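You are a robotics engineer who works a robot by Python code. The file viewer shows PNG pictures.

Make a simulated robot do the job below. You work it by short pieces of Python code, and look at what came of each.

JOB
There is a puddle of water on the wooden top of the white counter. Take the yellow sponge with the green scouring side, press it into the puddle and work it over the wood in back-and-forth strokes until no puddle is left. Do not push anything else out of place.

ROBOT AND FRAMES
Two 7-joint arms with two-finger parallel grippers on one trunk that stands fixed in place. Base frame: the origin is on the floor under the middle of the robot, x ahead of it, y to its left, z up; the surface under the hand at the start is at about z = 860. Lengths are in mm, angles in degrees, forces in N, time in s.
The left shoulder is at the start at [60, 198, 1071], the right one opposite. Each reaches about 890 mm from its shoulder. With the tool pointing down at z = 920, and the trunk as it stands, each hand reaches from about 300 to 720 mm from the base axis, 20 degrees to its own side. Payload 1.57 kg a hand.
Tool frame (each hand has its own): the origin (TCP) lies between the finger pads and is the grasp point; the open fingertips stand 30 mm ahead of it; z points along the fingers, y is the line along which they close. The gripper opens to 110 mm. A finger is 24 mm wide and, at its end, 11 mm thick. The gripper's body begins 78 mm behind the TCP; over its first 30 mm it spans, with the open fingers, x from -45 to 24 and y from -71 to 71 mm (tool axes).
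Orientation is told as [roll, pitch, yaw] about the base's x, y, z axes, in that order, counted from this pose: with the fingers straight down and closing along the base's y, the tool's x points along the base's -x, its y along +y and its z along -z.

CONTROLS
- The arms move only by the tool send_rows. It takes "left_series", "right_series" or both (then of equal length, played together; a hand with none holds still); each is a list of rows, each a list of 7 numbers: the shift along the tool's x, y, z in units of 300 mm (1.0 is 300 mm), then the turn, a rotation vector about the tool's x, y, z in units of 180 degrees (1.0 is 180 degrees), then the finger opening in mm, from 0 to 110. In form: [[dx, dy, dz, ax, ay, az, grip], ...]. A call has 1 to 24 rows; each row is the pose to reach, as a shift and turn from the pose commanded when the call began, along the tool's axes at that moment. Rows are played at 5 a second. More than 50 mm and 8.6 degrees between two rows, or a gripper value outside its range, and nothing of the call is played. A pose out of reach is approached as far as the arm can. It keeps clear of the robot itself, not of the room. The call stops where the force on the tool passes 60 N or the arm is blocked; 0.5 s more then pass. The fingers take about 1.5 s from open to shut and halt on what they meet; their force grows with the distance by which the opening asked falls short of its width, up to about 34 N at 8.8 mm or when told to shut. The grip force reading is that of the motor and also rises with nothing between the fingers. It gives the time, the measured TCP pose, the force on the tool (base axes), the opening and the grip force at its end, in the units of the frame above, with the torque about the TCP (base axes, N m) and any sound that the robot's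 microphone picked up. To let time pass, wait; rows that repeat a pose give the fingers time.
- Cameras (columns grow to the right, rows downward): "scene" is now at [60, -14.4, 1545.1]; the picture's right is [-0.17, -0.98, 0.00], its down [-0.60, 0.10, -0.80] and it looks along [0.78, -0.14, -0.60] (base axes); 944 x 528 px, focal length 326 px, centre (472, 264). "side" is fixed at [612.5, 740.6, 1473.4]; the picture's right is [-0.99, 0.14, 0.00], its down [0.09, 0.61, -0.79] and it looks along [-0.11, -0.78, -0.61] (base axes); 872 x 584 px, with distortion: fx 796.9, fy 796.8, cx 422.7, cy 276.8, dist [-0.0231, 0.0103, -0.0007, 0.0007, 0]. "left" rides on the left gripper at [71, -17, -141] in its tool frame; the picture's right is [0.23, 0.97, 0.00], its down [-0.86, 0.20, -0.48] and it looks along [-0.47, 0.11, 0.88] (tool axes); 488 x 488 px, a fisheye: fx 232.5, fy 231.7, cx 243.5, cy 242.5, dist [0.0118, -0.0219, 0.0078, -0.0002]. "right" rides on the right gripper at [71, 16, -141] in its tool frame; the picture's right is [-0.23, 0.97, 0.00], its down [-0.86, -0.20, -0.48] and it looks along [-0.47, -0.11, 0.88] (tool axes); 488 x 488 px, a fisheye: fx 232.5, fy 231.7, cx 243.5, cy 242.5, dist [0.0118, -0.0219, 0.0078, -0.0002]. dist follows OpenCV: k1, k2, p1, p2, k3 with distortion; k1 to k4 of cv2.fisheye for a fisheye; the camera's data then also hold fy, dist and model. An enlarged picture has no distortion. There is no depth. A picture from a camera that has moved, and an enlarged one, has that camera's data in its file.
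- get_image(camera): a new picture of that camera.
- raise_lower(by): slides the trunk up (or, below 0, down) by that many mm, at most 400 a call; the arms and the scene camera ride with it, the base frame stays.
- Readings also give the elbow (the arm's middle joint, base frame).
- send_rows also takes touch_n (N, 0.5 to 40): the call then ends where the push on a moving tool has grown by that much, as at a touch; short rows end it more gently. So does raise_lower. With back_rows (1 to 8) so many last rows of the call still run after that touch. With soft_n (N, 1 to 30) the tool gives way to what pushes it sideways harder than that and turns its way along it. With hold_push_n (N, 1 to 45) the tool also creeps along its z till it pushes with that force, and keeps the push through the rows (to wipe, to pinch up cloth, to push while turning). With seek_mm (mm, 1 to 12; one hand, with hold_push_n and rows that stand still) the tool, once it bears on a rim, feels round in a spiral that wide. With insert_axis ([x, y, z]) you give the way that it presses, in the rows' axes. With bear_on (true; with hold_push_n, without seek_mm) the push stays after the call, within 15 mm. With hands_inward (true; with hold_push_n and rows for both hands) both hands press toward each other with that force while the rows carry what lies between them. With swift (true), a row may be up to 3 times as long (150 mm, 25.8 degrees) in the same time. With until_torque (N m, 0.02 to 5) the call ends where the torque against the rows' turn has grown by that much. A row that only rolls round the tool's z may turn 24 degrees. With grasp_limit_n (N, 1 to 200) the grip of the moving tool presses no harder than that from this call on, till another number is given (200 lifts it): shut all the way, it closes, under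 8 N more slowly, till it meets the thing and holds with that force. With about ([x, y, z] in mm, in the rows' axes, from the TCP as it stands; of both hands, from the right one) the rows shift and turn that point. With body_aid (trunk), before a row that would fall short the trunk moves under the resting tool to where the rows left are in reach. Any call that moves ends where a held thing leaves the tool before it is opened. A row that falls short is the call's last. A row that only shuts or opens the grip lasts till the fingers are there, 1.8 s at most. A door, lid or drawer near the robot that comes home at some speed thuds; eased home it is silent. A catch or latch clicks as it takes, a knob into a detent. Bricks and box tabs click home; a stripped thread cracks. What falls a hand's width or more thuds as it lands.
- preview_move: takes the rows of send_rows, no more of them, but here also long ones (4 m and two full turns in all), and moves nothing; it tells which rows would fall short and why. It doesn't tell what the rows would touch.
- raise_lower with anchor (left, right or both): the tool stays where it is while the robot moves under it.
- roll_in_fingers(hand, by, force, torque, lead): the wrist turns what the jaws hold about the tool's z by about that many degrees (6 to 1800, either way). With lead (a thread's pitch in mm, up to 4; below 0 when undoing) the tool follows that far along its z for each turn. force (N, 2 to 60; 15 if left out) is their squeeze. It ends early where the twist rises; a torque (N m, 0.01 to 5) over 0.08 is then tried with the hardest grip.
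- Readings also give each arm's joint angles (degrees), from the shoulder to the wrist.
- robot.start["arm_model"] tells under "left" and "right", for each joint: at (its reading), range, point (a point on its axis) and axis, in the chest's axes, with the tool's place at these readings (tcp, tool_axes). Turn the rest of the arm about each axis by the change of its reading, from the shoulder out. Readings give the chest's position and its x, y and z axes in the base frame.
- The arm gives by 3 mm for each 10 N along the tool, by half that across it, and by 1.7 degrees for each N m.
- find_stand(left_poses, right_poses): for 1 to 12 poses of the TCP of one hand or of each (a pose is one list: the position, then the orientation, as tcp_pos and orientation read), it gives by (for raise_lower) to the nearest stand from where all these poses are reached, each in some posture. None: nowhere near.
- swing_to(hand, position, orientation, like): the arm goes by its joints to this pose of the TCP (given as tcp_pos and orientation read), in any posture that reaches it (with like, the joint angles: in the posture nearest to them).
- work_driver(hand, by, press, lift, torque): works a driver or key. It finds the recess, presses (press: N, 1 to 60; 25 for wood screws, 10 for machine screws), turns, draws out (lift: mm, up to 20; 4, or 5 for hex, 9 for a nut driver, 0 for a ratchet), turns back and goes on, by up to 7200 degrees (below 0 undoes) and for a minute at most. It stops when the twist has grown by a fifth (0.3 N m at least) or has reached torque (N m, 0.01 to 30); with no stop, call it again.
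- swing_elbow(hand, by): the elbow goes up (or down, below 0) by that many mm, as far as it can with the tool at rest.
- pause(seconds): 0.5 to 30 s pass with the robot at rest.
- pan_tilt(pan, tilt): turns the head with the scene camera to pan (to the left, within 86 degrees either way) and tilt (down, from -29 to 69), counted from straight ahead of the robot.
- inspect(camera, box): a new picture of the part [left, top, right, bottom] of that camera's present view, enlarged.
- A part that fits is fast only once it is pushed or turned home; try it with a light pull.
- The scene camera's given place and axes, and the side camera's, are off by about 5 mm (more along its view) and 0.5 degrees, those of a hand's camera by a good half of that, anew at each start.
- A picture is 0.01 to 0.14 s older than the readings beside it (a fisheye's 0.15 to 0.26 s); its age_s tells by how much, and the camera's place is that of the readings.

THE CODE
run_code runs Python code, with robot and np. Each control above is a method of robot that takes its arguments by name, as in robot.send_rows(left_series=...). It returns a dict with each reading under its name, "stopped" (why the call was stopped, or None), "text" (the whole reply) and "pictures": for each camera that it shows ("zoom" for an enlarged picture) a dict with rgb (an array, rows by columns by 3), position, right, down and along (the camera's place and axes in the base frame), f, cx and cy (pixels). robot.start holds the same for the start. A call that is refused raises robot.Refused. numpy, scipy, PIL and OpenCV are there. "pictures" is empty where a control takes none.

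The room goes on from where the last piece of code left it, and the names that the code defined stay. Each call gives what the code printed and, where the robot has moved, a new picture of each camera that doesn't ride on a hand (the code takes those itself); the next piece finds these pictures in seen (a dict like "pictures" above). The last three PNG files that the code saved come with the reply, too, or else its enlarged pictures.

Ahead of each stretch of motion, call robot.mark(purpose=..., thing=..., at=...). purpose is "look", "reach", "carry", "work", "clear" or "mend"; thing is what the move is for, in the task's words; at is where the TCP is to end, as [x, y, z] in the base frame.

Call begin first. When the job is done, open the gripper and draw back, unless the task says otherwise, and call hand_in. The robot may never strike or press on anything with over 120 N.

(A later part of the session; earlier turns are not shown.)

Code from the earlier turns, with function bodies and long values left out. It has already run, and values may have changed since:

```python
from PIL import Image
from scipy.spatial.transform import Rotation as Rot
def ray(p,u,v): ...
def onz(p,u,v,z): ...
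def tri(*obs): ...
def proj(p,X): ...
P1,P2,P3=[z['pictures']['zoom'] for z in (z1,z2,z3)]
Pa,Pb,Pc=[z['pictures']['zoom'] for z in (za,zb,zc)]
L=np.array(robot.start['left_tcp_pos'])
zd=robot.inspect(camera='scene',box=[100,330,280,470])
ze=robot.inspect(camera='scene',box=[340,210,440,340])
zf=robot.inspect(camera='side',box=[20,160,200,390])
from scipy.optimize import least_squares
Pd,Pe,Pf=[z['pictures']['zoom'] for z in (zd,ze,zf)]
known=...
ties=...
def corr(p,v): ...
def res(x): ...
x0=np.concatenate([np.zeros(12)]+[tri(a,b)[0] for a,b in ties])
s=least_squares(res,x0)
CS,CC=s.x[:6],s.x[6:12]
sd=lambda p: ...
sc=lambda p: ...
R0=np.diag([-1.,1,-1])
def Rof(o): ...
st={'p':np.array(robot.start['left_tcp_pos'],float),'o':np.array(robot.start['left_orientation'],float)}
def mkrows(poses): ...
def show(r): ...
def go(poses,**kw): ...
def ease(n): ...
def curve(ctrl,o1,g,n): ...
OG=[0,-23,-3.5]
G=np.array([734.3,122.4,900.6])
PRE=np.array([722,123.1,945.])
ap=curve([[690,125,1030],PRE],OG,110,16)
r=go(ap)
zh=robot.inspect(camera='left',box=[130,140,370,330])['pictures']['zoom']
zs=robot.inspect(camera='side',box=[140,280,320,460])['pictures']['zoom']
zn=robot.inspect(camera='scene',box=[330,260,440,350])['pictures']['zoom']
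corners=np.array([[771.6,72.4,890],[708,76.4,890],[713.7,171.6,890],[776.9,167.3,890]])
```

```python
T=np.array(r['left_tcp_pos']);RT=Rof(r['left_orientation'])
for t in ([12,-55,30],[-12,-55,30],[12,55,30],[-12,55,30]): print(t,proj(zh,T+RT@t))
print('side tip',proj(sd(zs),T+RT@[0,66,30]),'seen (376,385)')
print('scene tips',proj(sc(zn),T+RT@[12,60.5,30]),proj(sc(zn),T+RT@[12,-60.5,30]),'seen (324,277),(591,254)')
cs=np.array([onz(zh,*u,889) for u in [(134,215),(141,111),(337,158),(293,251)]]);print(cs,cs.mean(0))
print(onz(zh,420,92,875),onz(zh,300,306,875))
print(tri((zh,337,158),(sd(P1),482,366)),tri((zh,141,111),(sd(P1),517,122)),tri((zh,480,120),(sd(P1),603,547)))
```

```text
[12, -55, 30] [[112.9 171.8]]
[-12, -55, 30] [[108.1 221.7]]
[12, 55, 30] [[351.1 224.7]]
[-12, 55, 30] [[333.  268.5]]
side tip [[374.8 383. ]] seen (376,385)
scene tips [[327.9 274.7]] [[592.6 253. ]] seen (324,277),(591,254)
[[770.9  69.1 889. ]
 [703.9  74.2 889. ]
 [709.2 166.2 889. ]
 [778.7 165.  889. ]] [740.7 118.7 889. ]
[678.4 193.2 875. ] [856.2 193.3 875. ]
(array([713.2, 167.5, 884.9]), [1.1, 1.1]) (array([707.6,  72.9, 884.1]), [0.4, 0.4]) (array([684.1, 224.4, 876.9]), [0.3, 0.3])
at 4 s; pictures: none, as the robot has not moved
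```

```python
G=np.array([733.8,121.8,898.5])
p0=st['p'].copy()
r=go([(p0+(G-p0)*e,OG,110) for e in ease(5)])
if not r['stopped'] and np.linalg.norm(r['left_wrist_force'])<3:
    r=go([(G,OG,70)],grasp_limit_n=18)
zh=robot.inspect(camera='left',box=[130,140,370,330])['pictures']['zoom']
zs=robot.inspect(camera='side',box=[140,280,320,460])['pictures']['zoom']
zn=robot.inspect(camera='scene',box=[330,260,440,350])['pictures']['zoom']
```

```text
t: 5.5
left_tcp_pos: [734.6, 120.8, 899.5]
left_orientation: [0.1, -22.8, -3.3]
left_wrist_force: [-0.2, 0.2, 0.2]
left_wrist_torque: [0.01, 0.02, 0.0]
left_opening: 109.9
left_finger_force: 0.0
left_joint angles: [-4.8, 54.5, 6.7, 63.5, -36.8, 46.4, 22.5]
left_elbow: [329.8, 226.4, 1221.8]
right_tcp_pos: [458.7, -59.6, 1047.7]
right_orientation: [-0.1, 0.1, 0.0]
right_wrist_force: [-1.3, 0.7, -0.5]
right_wrist_torque: [-0.03, 0.02, 0.05]
right_opening: 110.1
right_finger_force: 0.1
right_joint angles: [-54.5, 21.2, -32.9, 98.8, -7.6, 71.2, 25.5]
right_elbow: [156.3, -198.5, 1366.8]
left joints allow a turn about the tool's z of: [200.0, -190.0]
trunk travel left (down, up): [-519.0, 71.0]
chest position: [2.1, 0.9, 1071.9]
chest axes: [[1.0, 0.0, -0.0022], [0.0, 1.0, -0.0002], [0.0022, 0.0002, 1.0]]
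head pan, tilt: [-10.0, 37.1]
t: 7.9
left_tcp_pos: [734.1, 121.4, 899.8]
left_orientation: [0.0, -22.9, -3.3]
left_wrist_force: [-0.3, -0.2, 1.7]
left_mean force: [-0.28, 0.05, 0.71]
left_wrist_torque: [-0.01, -0.01, -0.02]
left_opening: 71.4
left_finger_force: 6.1
left_joint angles: [-4.8, 54.3, 6.7, 63.6, -36.7, 46.3, 22.5]
left_elbow: [330.7, 224.5, 1221.9]
right_tcp_pos: [458.7, -59.7, 1047.7]
right_orientation: [-0.1, 0.1, 0.0]
right_wrist_force: [-0.1, -0.6, 0.0]
right_mean force: [0.05, 0.01, -0.02]
right_wrist_torque: [0.0, -0.01, 0.04]
right_opening: 110.1
right_finger_force: 0.2
right_joint angles: [-54.4, 21.2, -32.9, 98.7, -7.6, 71.2, 25.4]
right_elbow: [156.3, -198.5, 1366.8]
left joints allow a turn about the tool's z of: [200.0, -190.0]
trunk travel left (down, up): [-519.0, 71.0]
chest position: [1.9, 0.8, 1071.9]
chest axes: [[1.0, 0.0, -0.002], [0.0, 1.0, -0.0001], [0.002, 0.0001, 1.0]]
head pan, tilt: [-10.0, 37.1]
at 8 s; pictures: scene, side, 045_zoom.png, 046_zoom.png, 047_zoom.png
```

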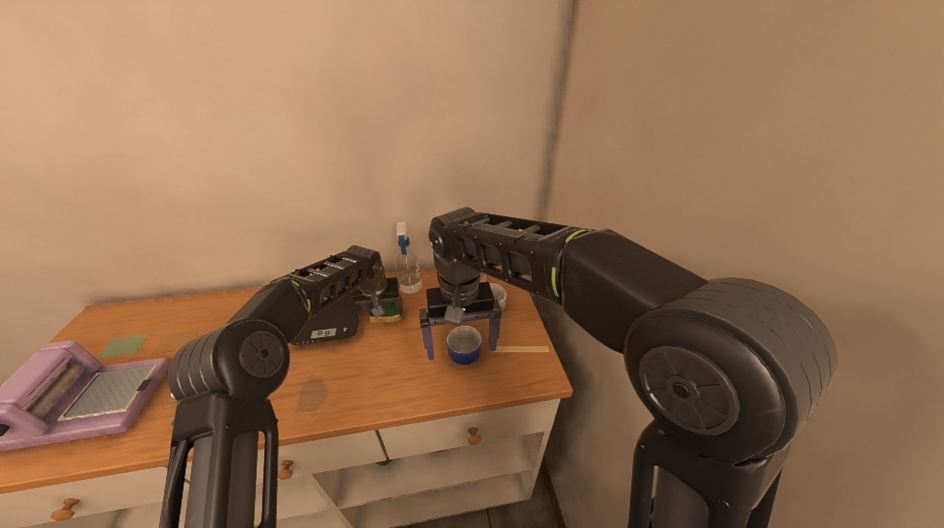

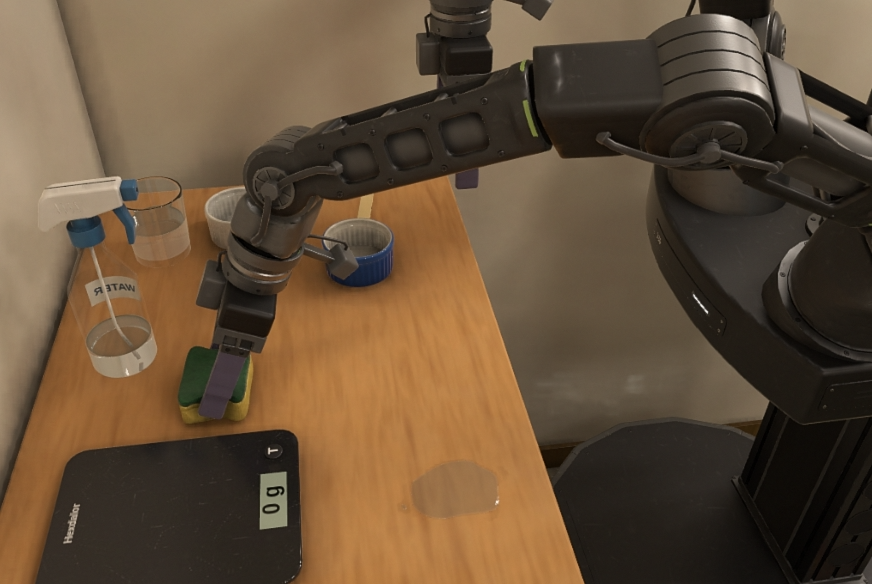

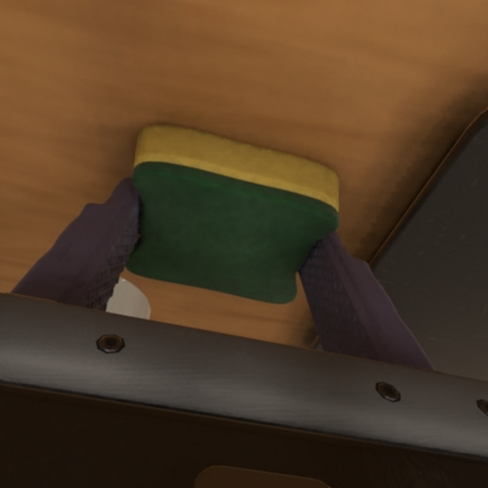

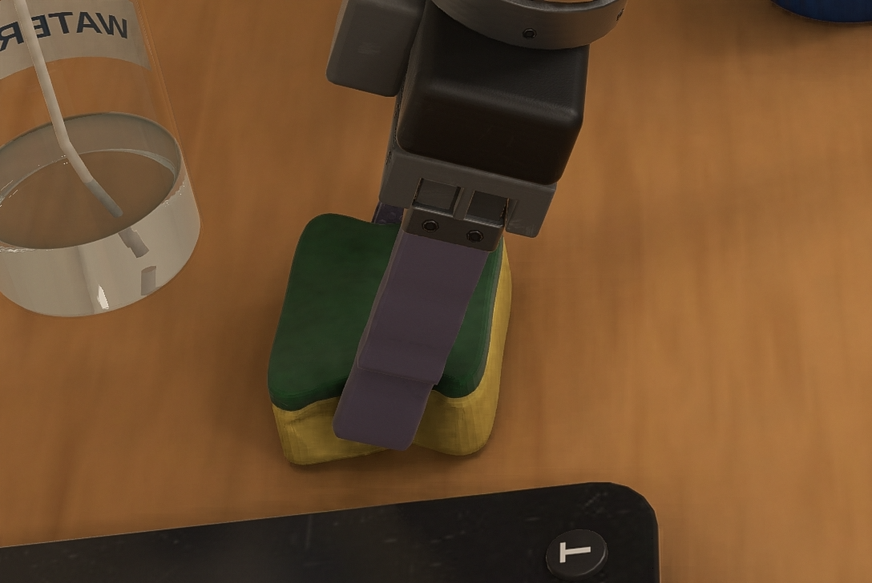

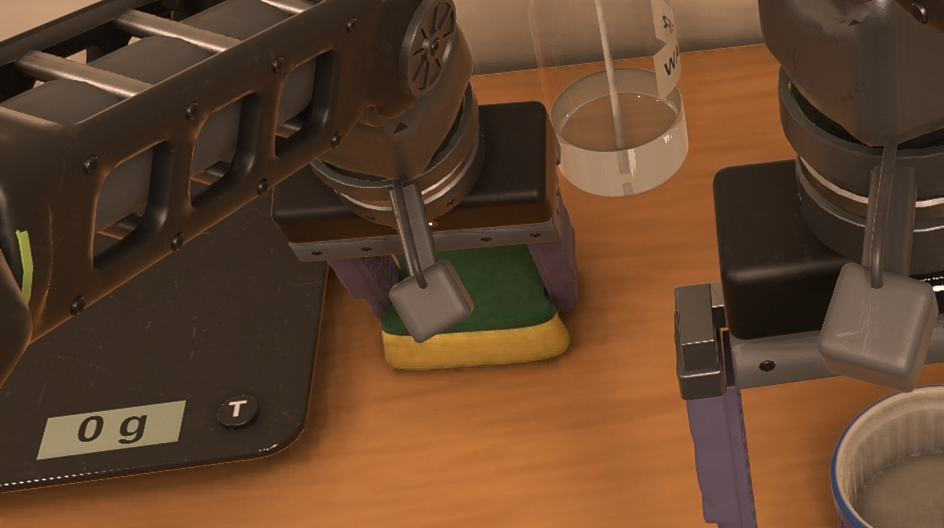

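```python
OW=[0,-23,0]
W=np.array([508,280,912.])
cp=curve([G+[-25,0,95],[520,270,1000],W],OW,70,14)
for p,o,g in cp: print(p)
pv=robot.preview_move(left_series=mkrows(cp+[([508,280,894],OW,70),([565,280,894],OW,70),([465,280,894],OW,70)]))['text'];print(pv)
if 'every row is in reach' in pv:
    robot.mark(purpose='carry',thing='yellow sponge to the puddle of water',at=W.tolist())
    r=go(cp)
    zh=robot.inspect(camera='left',box=[130,140,370,330])['pictures']['zoom']
    zs=robot.inspect(camera='side',box=[350,400,590,570])['pictures']['zoom']
    zn=robot.inspect(camera='scene',box=[250,340,380,440])['pictures']['zoom']
```

```text
[732.4 121.9 903.1]
[727.2 123.5 915.4]
[715.8 129.1 931.8]
[697.8 139.9 947.9]
[674.4 155.4 960.8]
[647.7 174.1 969.5]
[619.4 194.6 973.7]
[591.2 215.7 973.3]
[564.6 235.8 968.2]
[541.4 253.7 958.5]
[523.6 267.6 944.7]
[513.  276.  929.1]
[508.8 279.3 916.7]
[508. 280. 912.]
every row is in reach
t: 11.1
left_tcp_pos: [507.1, 279.0, 913.1]
left_orientation: [0.1, -23.0, 0.2]
left_wrist_force: [0.4, 0.1, -0.7]
left_wrist_torque: [0.0, -0.03, 0.0]
left_opening: 70.8
left_finger_force: 4.8
left_joint angles: [9.8, 10.0, 1.3, 124.1, -39.4, 24.1, 20.7]
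left_elbow: [150.8, 316.9, 1344.9]
right_tcp_pos: [458.7, -59.2, 1047.7]
right_orientation: [-0.1, 0.1, 0.0]
right_wrist_force: [-0.4, 0.1, 0.1]
right_wrist_torque: [0.01, 0.01, -0.03]
right_opening: 110.1
right_finger_force: 0.1
right_joint angles: [-54.3, 21.3, -32.9, 98.6, -7.5, 71.2, 25.3]
right_elbow: [155.6, -197.5, 1367.7]
left joints allow a turn about the tool's z of: [200.0, -240.0]
trunk travel left (down, up): [-519.0, 71.0]
chest position: [1.3, 0.1, 1071.1]
chest axes: [[1.0, 0.0, -0.0014], [0.0, 1.0, -0.0006], [0.0014, 0.0006, 1.0]]
head pan, tilt: [-10.0, 37.1]
at 11 s; pictures: scene, side, 051_zoom.png, 052_zoom.png, 053_zoom.png
```

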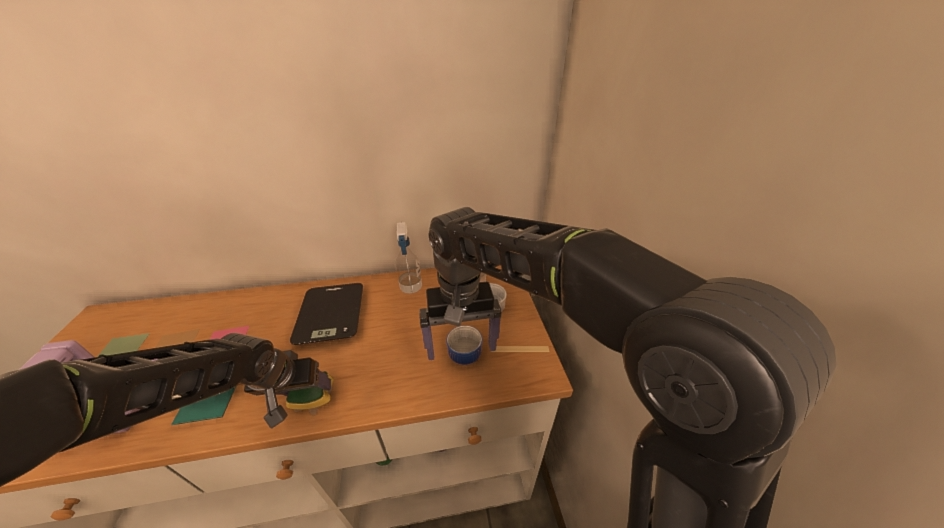

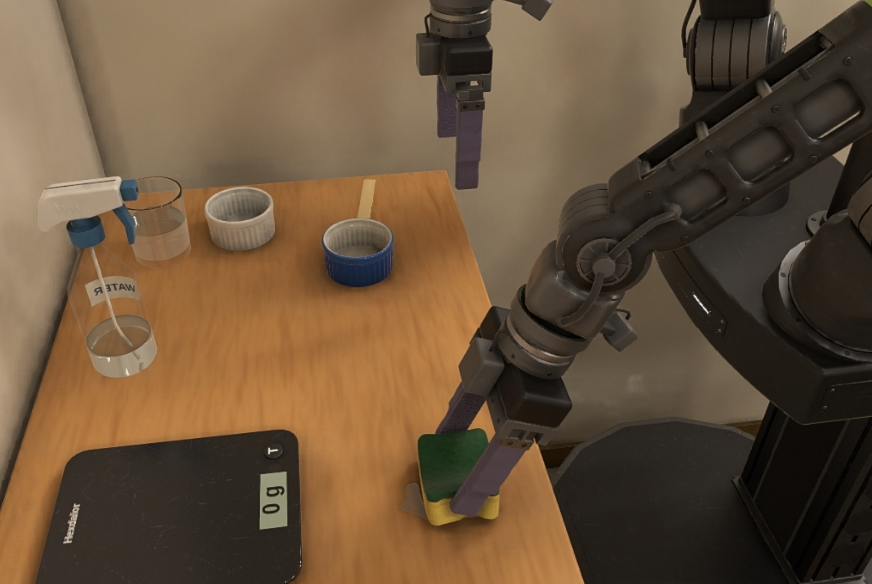

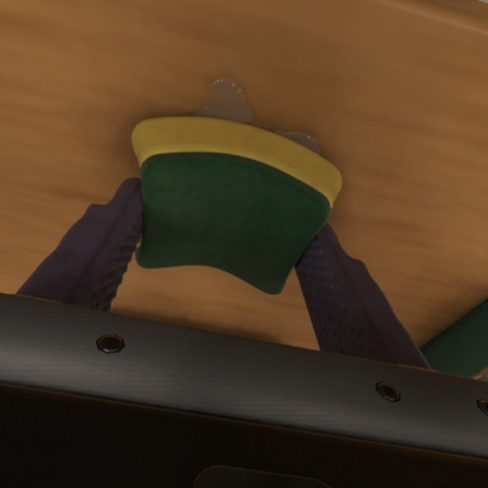

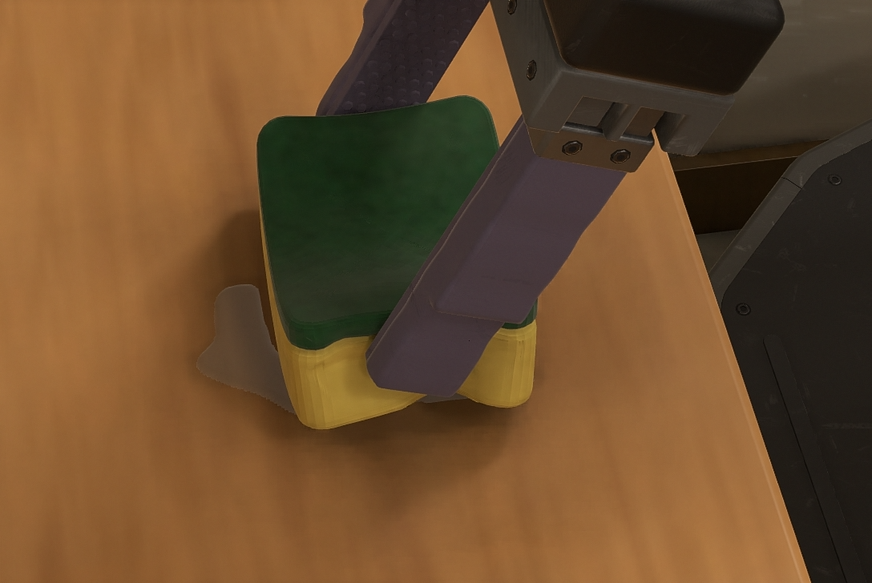

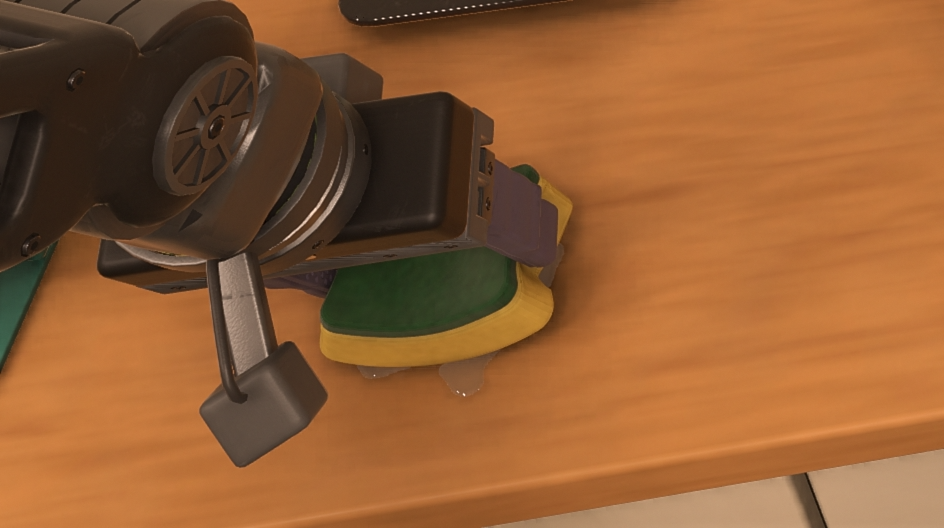

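```python
robot.mark(purpose='work',thing='press the sponge into the puddle',at=[508,280,895])
r=go([([508,280,z],OW,70) for z in (907,902,898,895)],touch_n=6)
def looks():
    global zh,zs,zn
    zh=robot.inspect(camera='left',box=[130,110,370,330])['pictures']['zoom']
    zs=robot.inspect(camera='side',box=[320,400,590,580])['pictures']['zoom']
    zn=robot.inspect(camera='scene',box=[250,340,380,440])['pictures']['zoom']
looks()
```

```text
t: 12.8
left_tcp_pos: [508.2, 278.8, 899.4]
left_orientation: [0.1, -23.1, 0.1]
left_wrist_force: [0.6, 0.4, 2.9]
left_wrist_torque: [0.01, 0.02, 0.02]
left_opening: 71.5
left_finger_force: 6.6
left_joint angles: [9.3, 11.8, 0.0, 124.5, -41.9, 22.0, 23.0]
left_elbow: [158.7, 315.6, 1342.6]
right_tcp_pos: [458.6, -59.3, 1047.7]
right_orientation: [-0.1, 0.1, 0.0]
right_wrist_force: [-0.2, -0.3, -0.4]
right_wrist_torque: [0.01, -0.06, -0.02]
right_opening: 110.1
right_finger_force: 0.1
right_joint angles: [-54.3, 21.4, -32.9, 98.6, -7.5, 71.2, 25.3]
right_elbow: [155.6, -197.5, 1367.7]
left joints allow a turn about the tool's z of: [210.0, -240.0]
trunk travel left (down, up): [-520.0, 70.0]
chest position: [1.0, 0.0, 1071.1]
chest axes: [[1.0, 0.0, -0.0012], [0.0, 1.0, -0.0005], [0.0012, 0.0005, 1.0]]
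head pan, tilt: [-10.0, 37.1]
stopped in row 4 (left hand): the force on the tool changed by as much as was asked; the commanded pose now lies on the row's line, as far along as the tool got
at 13 s; pictures: scene, side, 056_zoom.png, 057_zoom.png, 058_zoom.png
```

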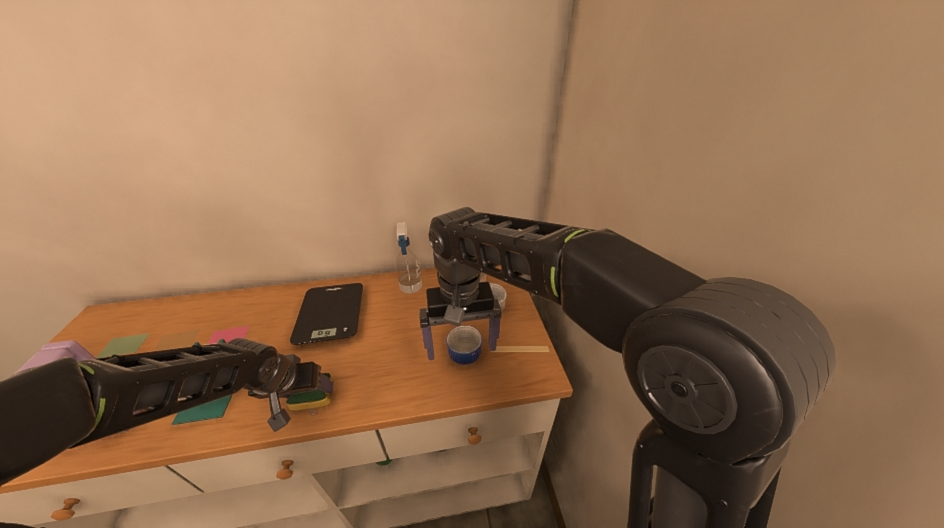

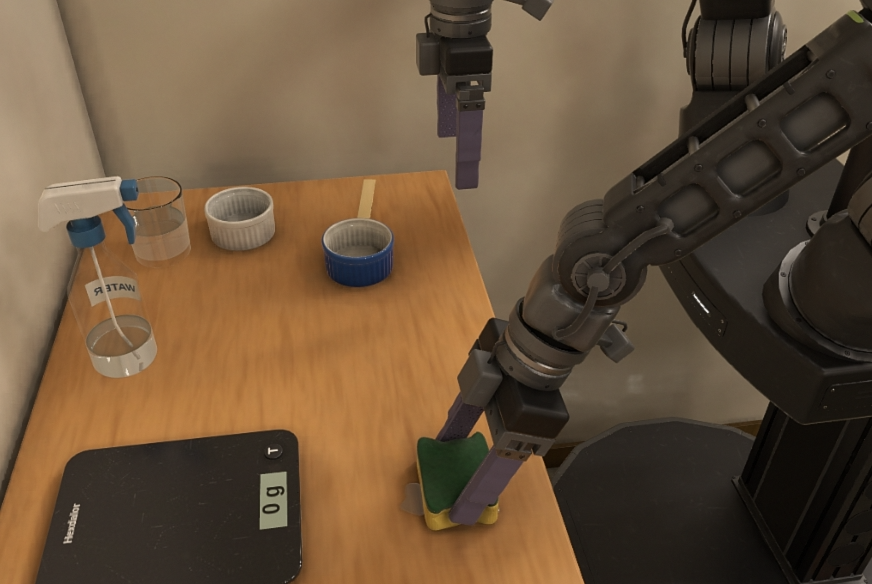

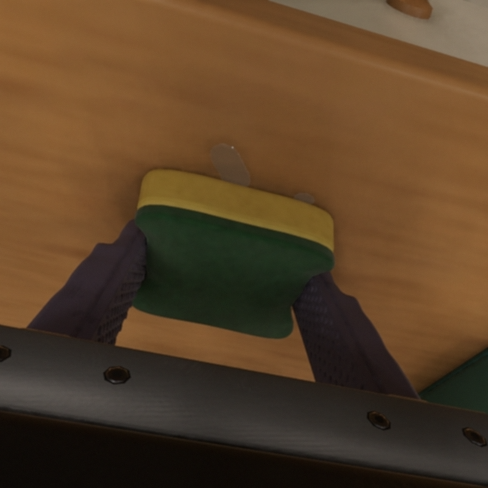

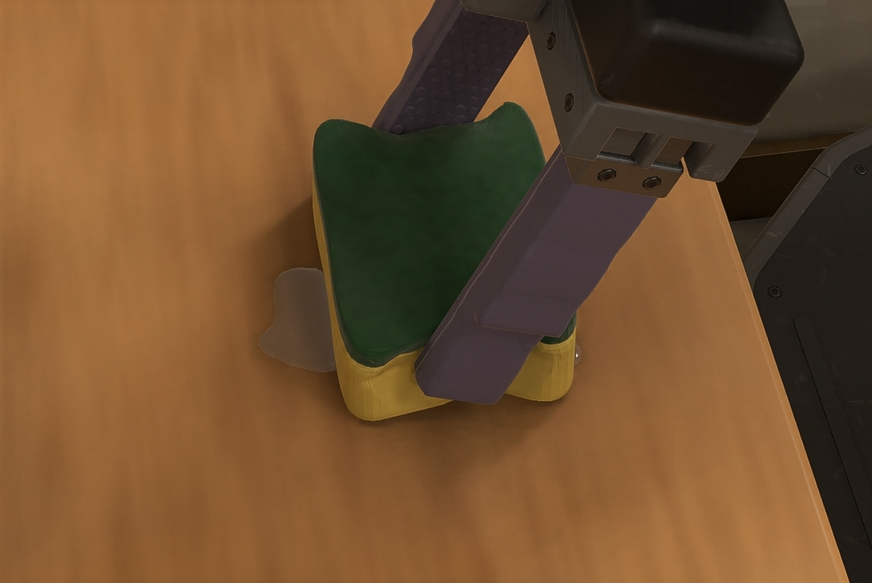

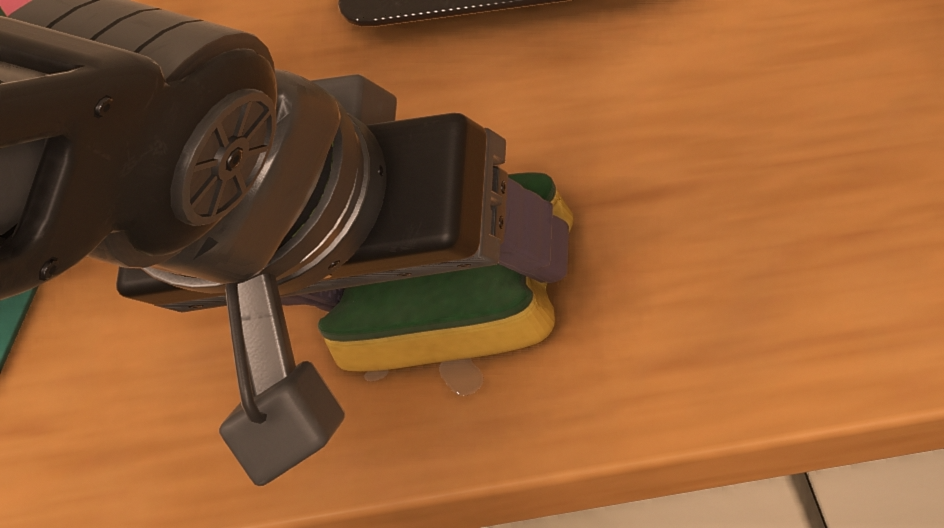

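```python
print(onz(sd(zs),258,345,858),onz(sd(zs),290,268,858),onz(sc(zn),463,397,858),onz(zh,222,143,858))
st['p']=np.array([508,280,899.]);ZW=897.3
def strokes(pts,g=70):
    out=[];p=st['p'].copy()
    for q,n in pts:
        q=np.array(q,float)
        out+=[(p+(q-p)*e,OW,g) for e in ease(n)];p=q
    return out
robot.mark(purpose='work',thing='wipe the puddle with the sponge in back-and-forth strokes',at=[580,280,ZW])
r=go(strokes([([572,280,ZW],6),([478,278,ZW],9),([580,280,ZW],9)]))
looks()
```

```text
[569.9 291.2 858. ] [557.4 265.8 858. ] [465.9 269.1 858. ] [467.7 264.8 858. ]
t: 18.1
left_tcp_pos: [578.9, 279.4, 898.0]
left_orientation: [-0.1, -22.9, 0.1]
left_wrist_force: [-1.4, -0.7, 3.9]
left_wrist_torque: [-0.03, 0.04, 0.02]
left_opening: 71.5
left_finger_force: 6.6
left_joint angles: [9.1, 22.6, 1.6, 108.8, -36.9, 26.9, 18.2]
left_elbow: [209.2, 314.6, 1319.3]
right_tcp_pos: [458.5, -59.3, 1047.8]
right_orientation: [-0.1, 0.1, 0.0]
right_wrist_force: [0.1, 0.3, 0.3]
right_wrist_torque: [0.0, 0.03, -0.01]
right_opening: 110.1
right_finger_force: 0.1
right_joint angles: [-54.3, 21.3, -32.9, 98.6, -7.5, 71.2, 25.3]
right_elbow: [155.6, -197.5, 1367.7]
left joints allow a turn about the tool's z of: [210.0, -230.0]
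trunk travel left (down, up): [-520.0, 70.0]
chest position: [1.0, 0.0, 1071.1]
chest axes: [[1.0, 0.0, -0.0012], [0.0, 1.0, -0.0005], [0.0012, 0.0005, 1.0]]
head pan, tilt: [-10.0, 37.1]
at 18 s; pictures: scene, side, 061_zoom.png, 062_zoom.png, 063_zoom.png
```

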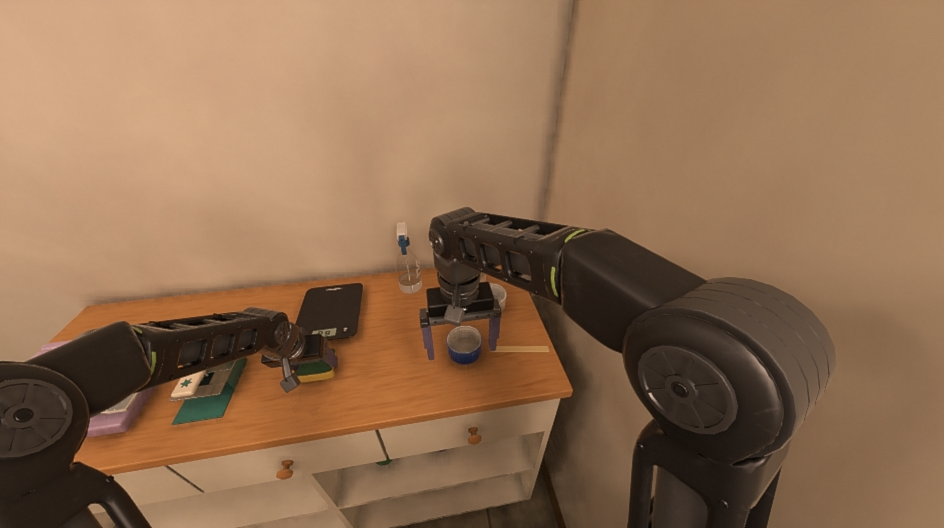

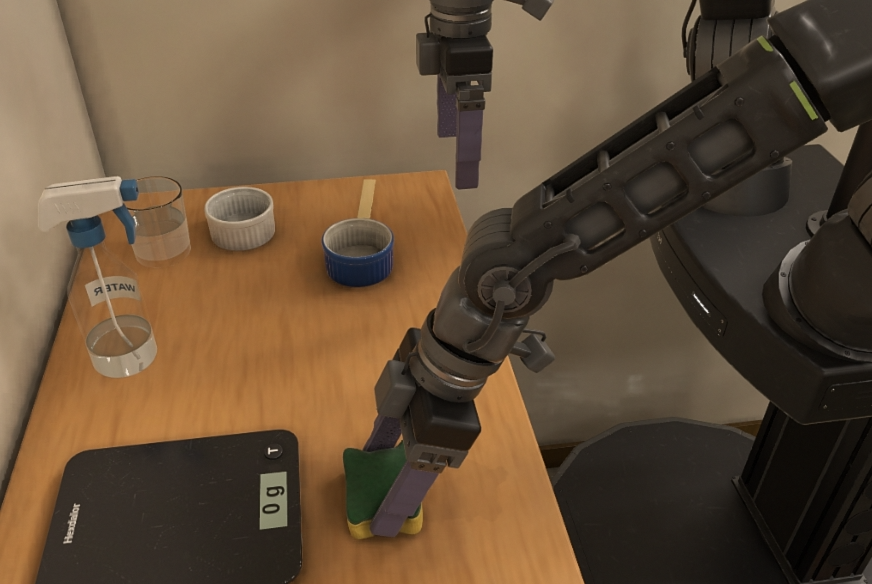

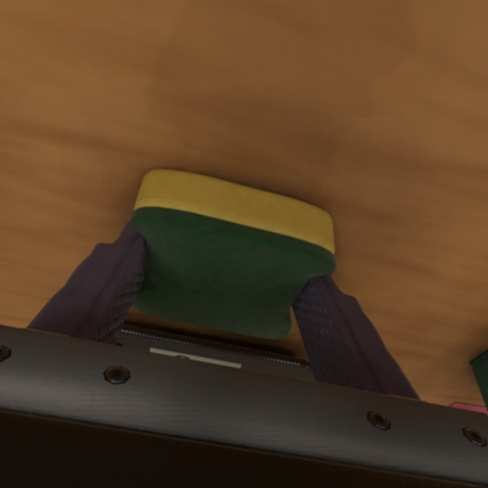

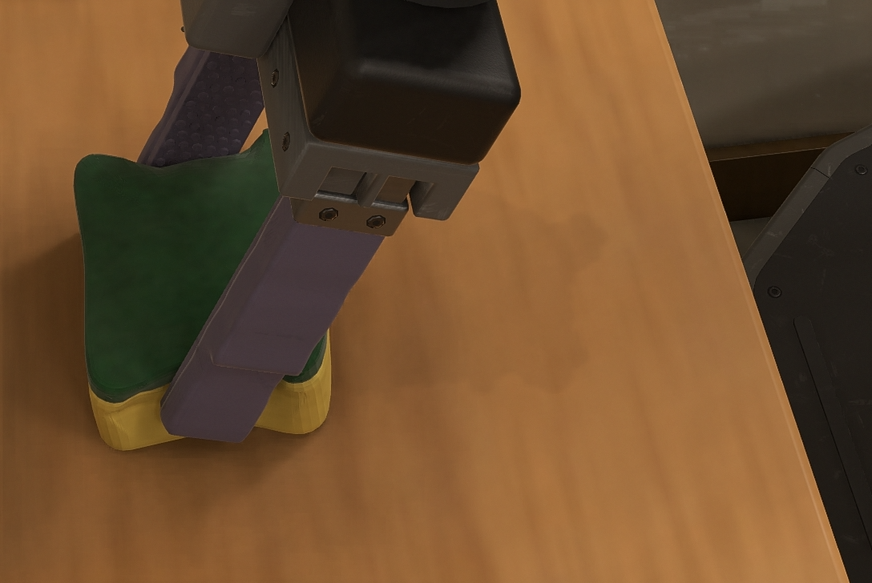

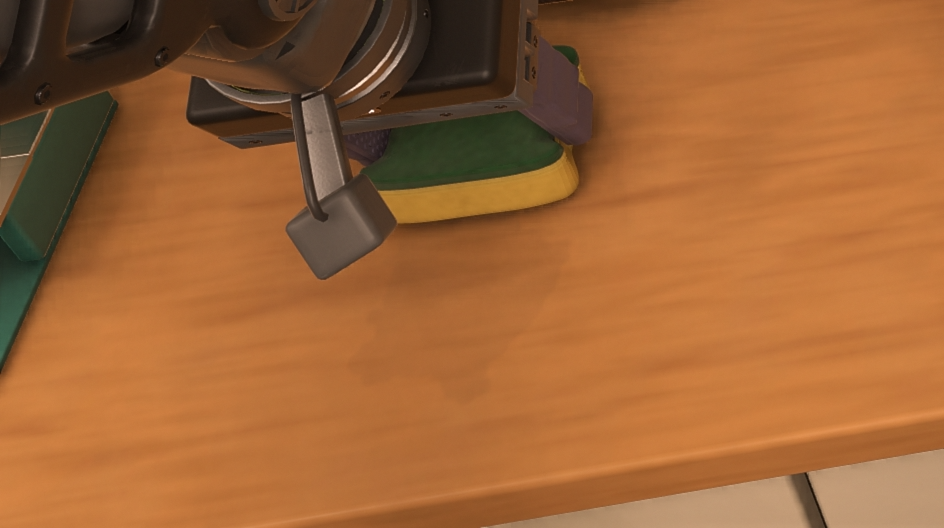

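```python
robot.mark(purpose='work',thing='wipe the puddle with the sponge in back-and-forth strokes',at=[472,291,ZW])
def stroke2(p,q,n):
    p=np.array(p,float);q=np.array(q,float);out=[]
    for e in ease(n):
        x=p+(q-p)*e; x[1]=p[1]+(q[1]-p[1])*min(1,e*2.5); out.append((x,OW,70))
    return out
ps=stroke2(st['p'],[472,267,ZW],8)+stroke2([472,267,ZW],[580,280,ZW],8)+stroke2([580,280,ZW],[472,291,ZW],8)
r=go(ps)
looks()
```

```text
t: 23.2
left_tcp_pos: [473.5, 291.4, 898.2]
left_orientation: [0.0, -23.4, 0.1]
left_wrist_force: [1.3, -0.3, 2.3]
left_wrist_torque: [0.0, -0.08, -0.01]
left_opening: 71.5
left_finger_force: 6.2
left_joint angles: [8.0, 6.5, -4.5, 131.1, -41.3, 19.2, 20.3]
left_elbow: [128.4, 313.4, 1353.4]
right_tcp_pos: [458.8, -59.3, 1047.6]
right_orientation: [-0.1, 0.1, 0.0]
right_wrist_force: [0.5, 0.4, -1.0]
right_wrist_torque: [-0.03, -0.01, 0.02]
right_opening: 110.1
right_finger_force: 0.1
right_joint angles: [-54.3, 21.4, -32.9, 98.6, -7.5, 71.2, 25.3]
right_elbow: [155.6, -197.5, 1367.7]
left joints allow a turn about the tool's z of: [200.0, -250.0]
trunk travel left (down, up): [-520.0, 70.0]
chest position: [1.1, 0.0, 1071.1]
chest axes: [[1.0, 0.0, -0.0013], [0.0, 1.0, -0.0005], [0.0013, 0.0005, 1.0]]
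head pan, tilt: [-10.0, 37.1]
at 23 s; pictures: scene, side, 066_zoom.png, 067_zoom.png, 068_zoom.png
```

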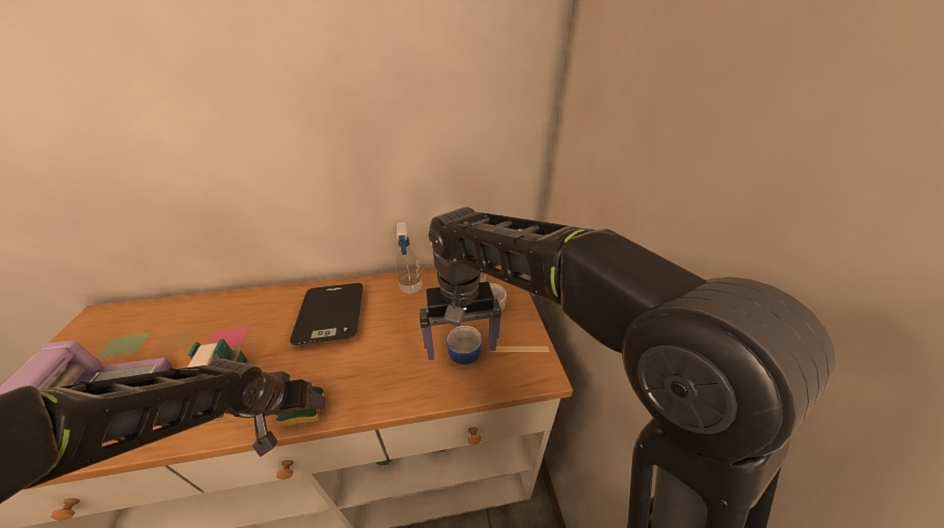

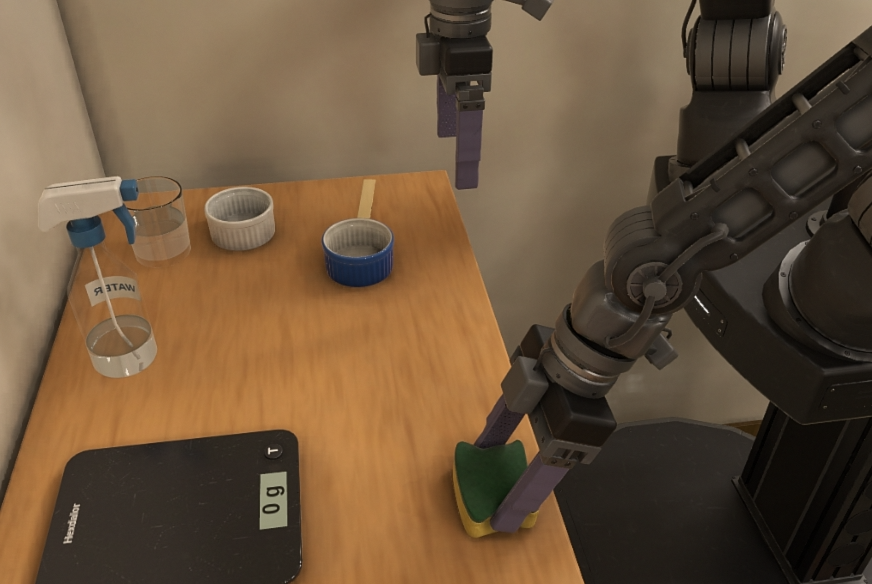

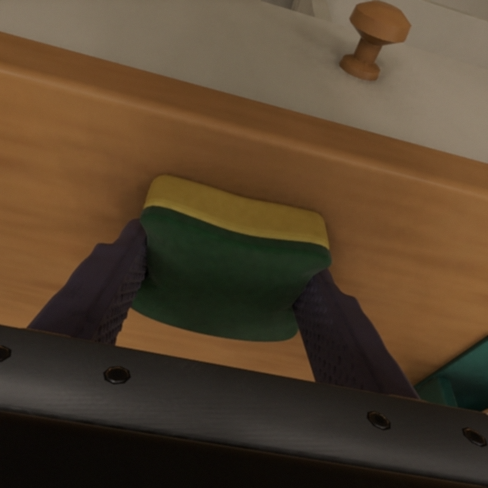

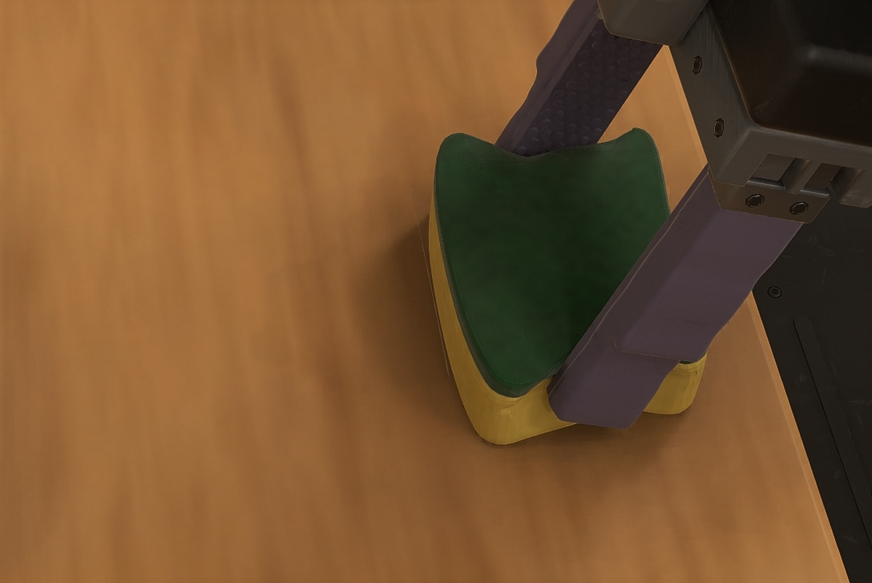

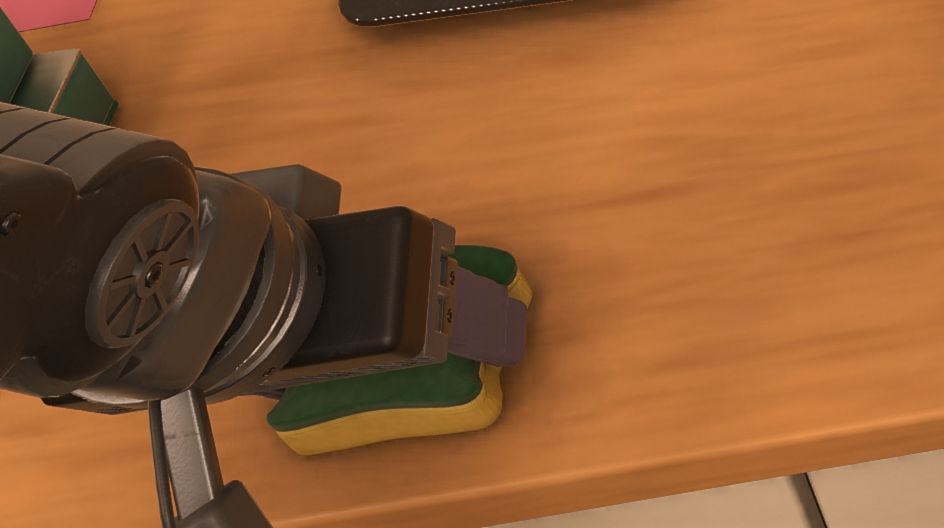

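```python
z=robot.inspect(camera='side',box=[400,445,520,540])['pictures']['zoom']
a=z['rgb'].astype(float)
Image.fromarray(np.clip((a/255)**0.7*255,0,255).astype('uint8')).save('edge.png')
```

```text
at 23 s; pictures: edge.png
```

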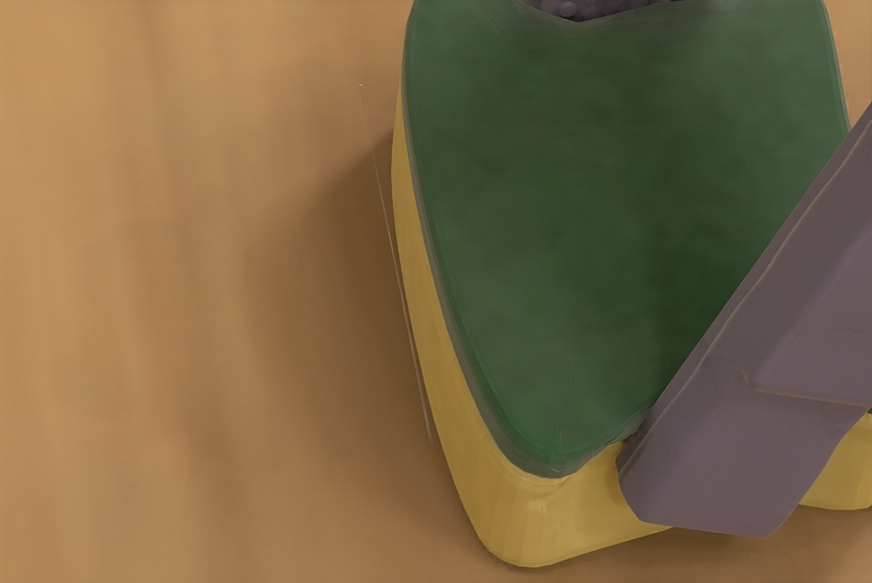

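```python
robot.mark(purpose='work',thing='wipe the puddle with the sponge in back-and-forth strokes',at=[590,279,ZW])
ps=strokes([([590,279,ZW],11)])
ps=[(p,o,70 if i<8 else 76) for i,(p,o,g) in enumerate(ps)]
r=go(ps)
looks()
```

```text
t: 25.7
left_tcp_pos: [587.9, 277.8, 898.5]
left_orientation: [0.0, -22.9, 0.3]
left_wrist_force: [-2.0, 0.5, 2.8]
left_wrist_torque: [0.03, 0.05, -0.02]
left_opening: 77.8
left_finger_force: 4.9
left_joint angles: [9.6, 24.2, 2.5, 106.5, -36.9, 27.8, 18.4]
left_elbow: [216.9, 313.7, 1313.3]
right_tcp_pos: [458.6, -59.3, 1047.7]
right_orientation: [-0.1, 0.1, 0.0]
right_wrist_force: [0.1, 1.0, 0.8]
right_wrist_torque: [0.0, 0.03, 0.02]
right_opening: 110.1
right_finger_force: 0.1
right_joint angles: [-54.3, 21.3, -32.9, 98.6, -7.5, 71.2, 25.3]
right_elbow: [155.6, -197.5, 1367.7]
left joints allow a turn about the tool's z of: [210.0, -230.0]
trunk travel left (down, up): [-520.0, 70.0]
chest position: [1.2, 0.1, 1071.1]
chest axes: [[1.0, 0.0, -0.0014], [0.0, 1.0, -0.0005], [0.0014, 0.0005, 1.0]]
head pan, tilt: [-10.0, 37.1]
at 26 s; pictures: scene, side, 072_zoom.png, 073_zoom.png, 074_zoom.png
```

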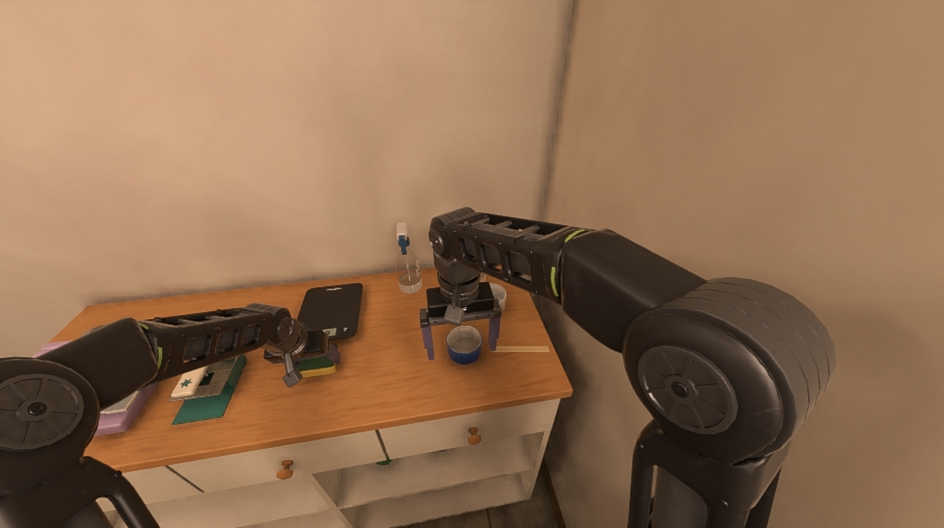

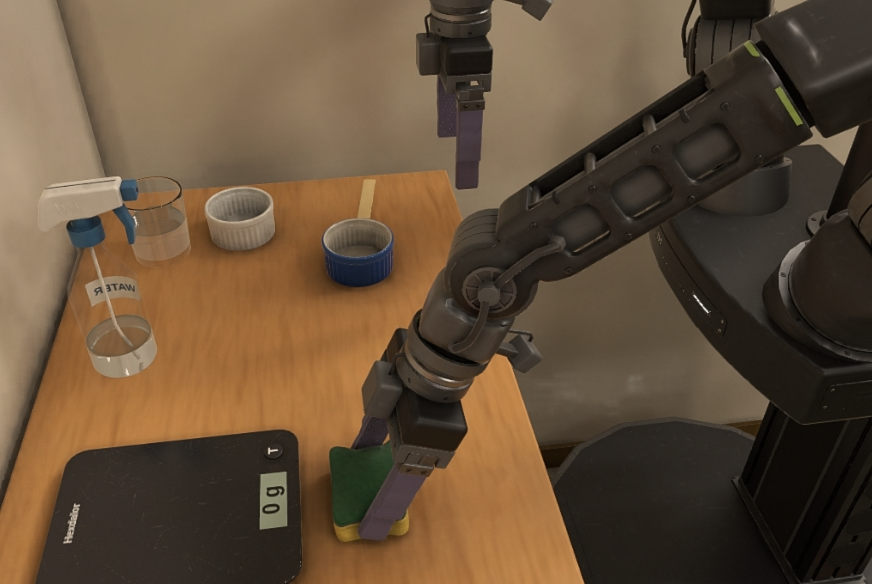

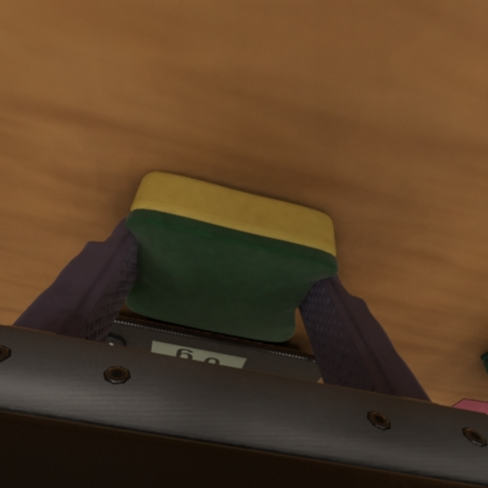

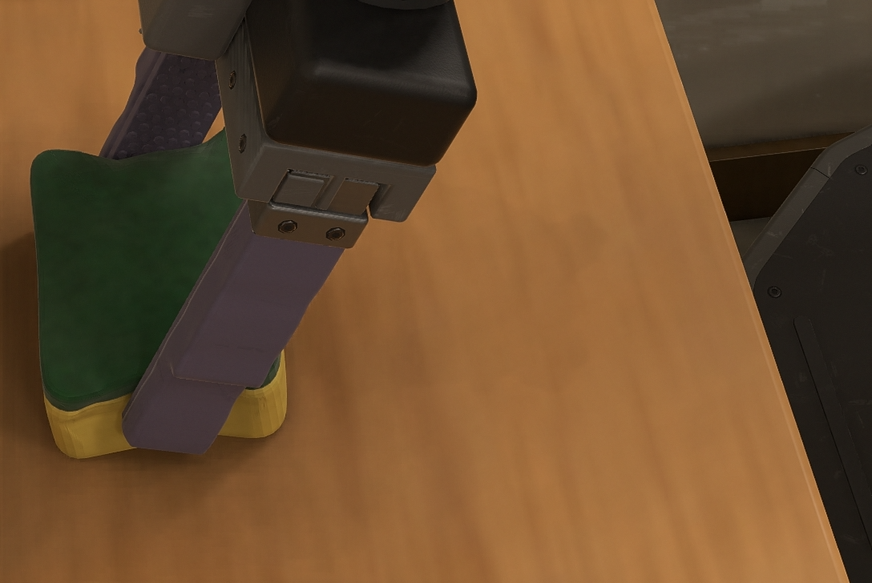

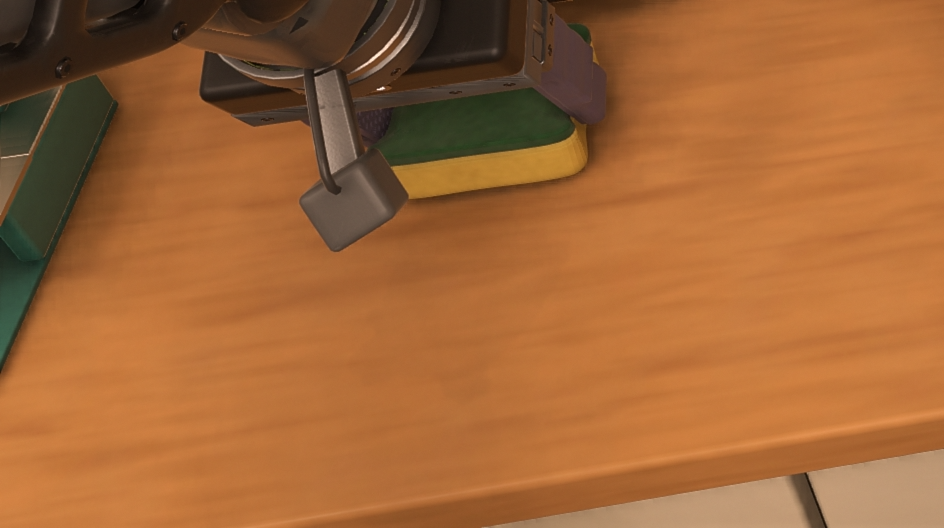

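```python
B=np.array([733.8,121.0,898.5])
cp=curve([[595,255,1000],[712,120,1000],B],OG,76,14)
pv=robot.preview_move(left_series=mkrows(cp))['text'];print(pv)
if 'every row is in reach' in pv:
    robot.mark(purpose='carry',thing='yellow sponge back to its place',at=B.tolist())
    r=go(cp)
    robot.inspect(camera='side',box=[140,280,320,460])
    robot.inspect(camera='side',box=[300,390,590,584])
    robot.inspect(camera='scene',box=[260,280,440,440])
```

```text
every row is in reach
t: 28.8
left_tcp_pos: [734.2, 120.7, 900.1]
left_orientation: [-0.1, -23.2, -3.4]
left_wrist_force: [0.4, -0.1, 2.0]
left_wrist_torque: [0.03, 0.0, 0.0]
left_opening: 77.9
left_finger_force: 5.8
left_joint angles: [-5.4, 54.3, 5.7, 64.0, -35.9, 45.4, 22.3]
left_elbow: [330.4, 223.4, 1226.1]
right_tcp_pos: [458.5, -59.6, 1047.7]
right_orientation: [-0.1, 0.0, 0.0]
right_wrist_force: [-0.7, -1.1, -0.8]
right_wrist_torque: [0.02, 0.02, 0.01]
right_opening: 110.1
right_finger_force: 0.0
right_joint angles: [-54.4, 21.2, -32.9, 98.8, -7.6, 71.2, 25.4]
right_elbow: [156.4, -197.4, 1363.6]
left joints allow a turn about the tool's z of: [200.0, -190.0]
trunk travel left (down, up): [-520.0, 70.0]
chest position: [1.6, -0.4, 1071.1]
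chest axes: [[1.0, 0.0, -0.0018], [0.0, 1.0, -0.0001], [0.0018, 0.0001, 1.0]]
head pan, tilt: [-10.0, 37.1]
at 29 s; pictures: scene, side, 078_zoom.png, 079_zoom.png, 080_zoom.png
```

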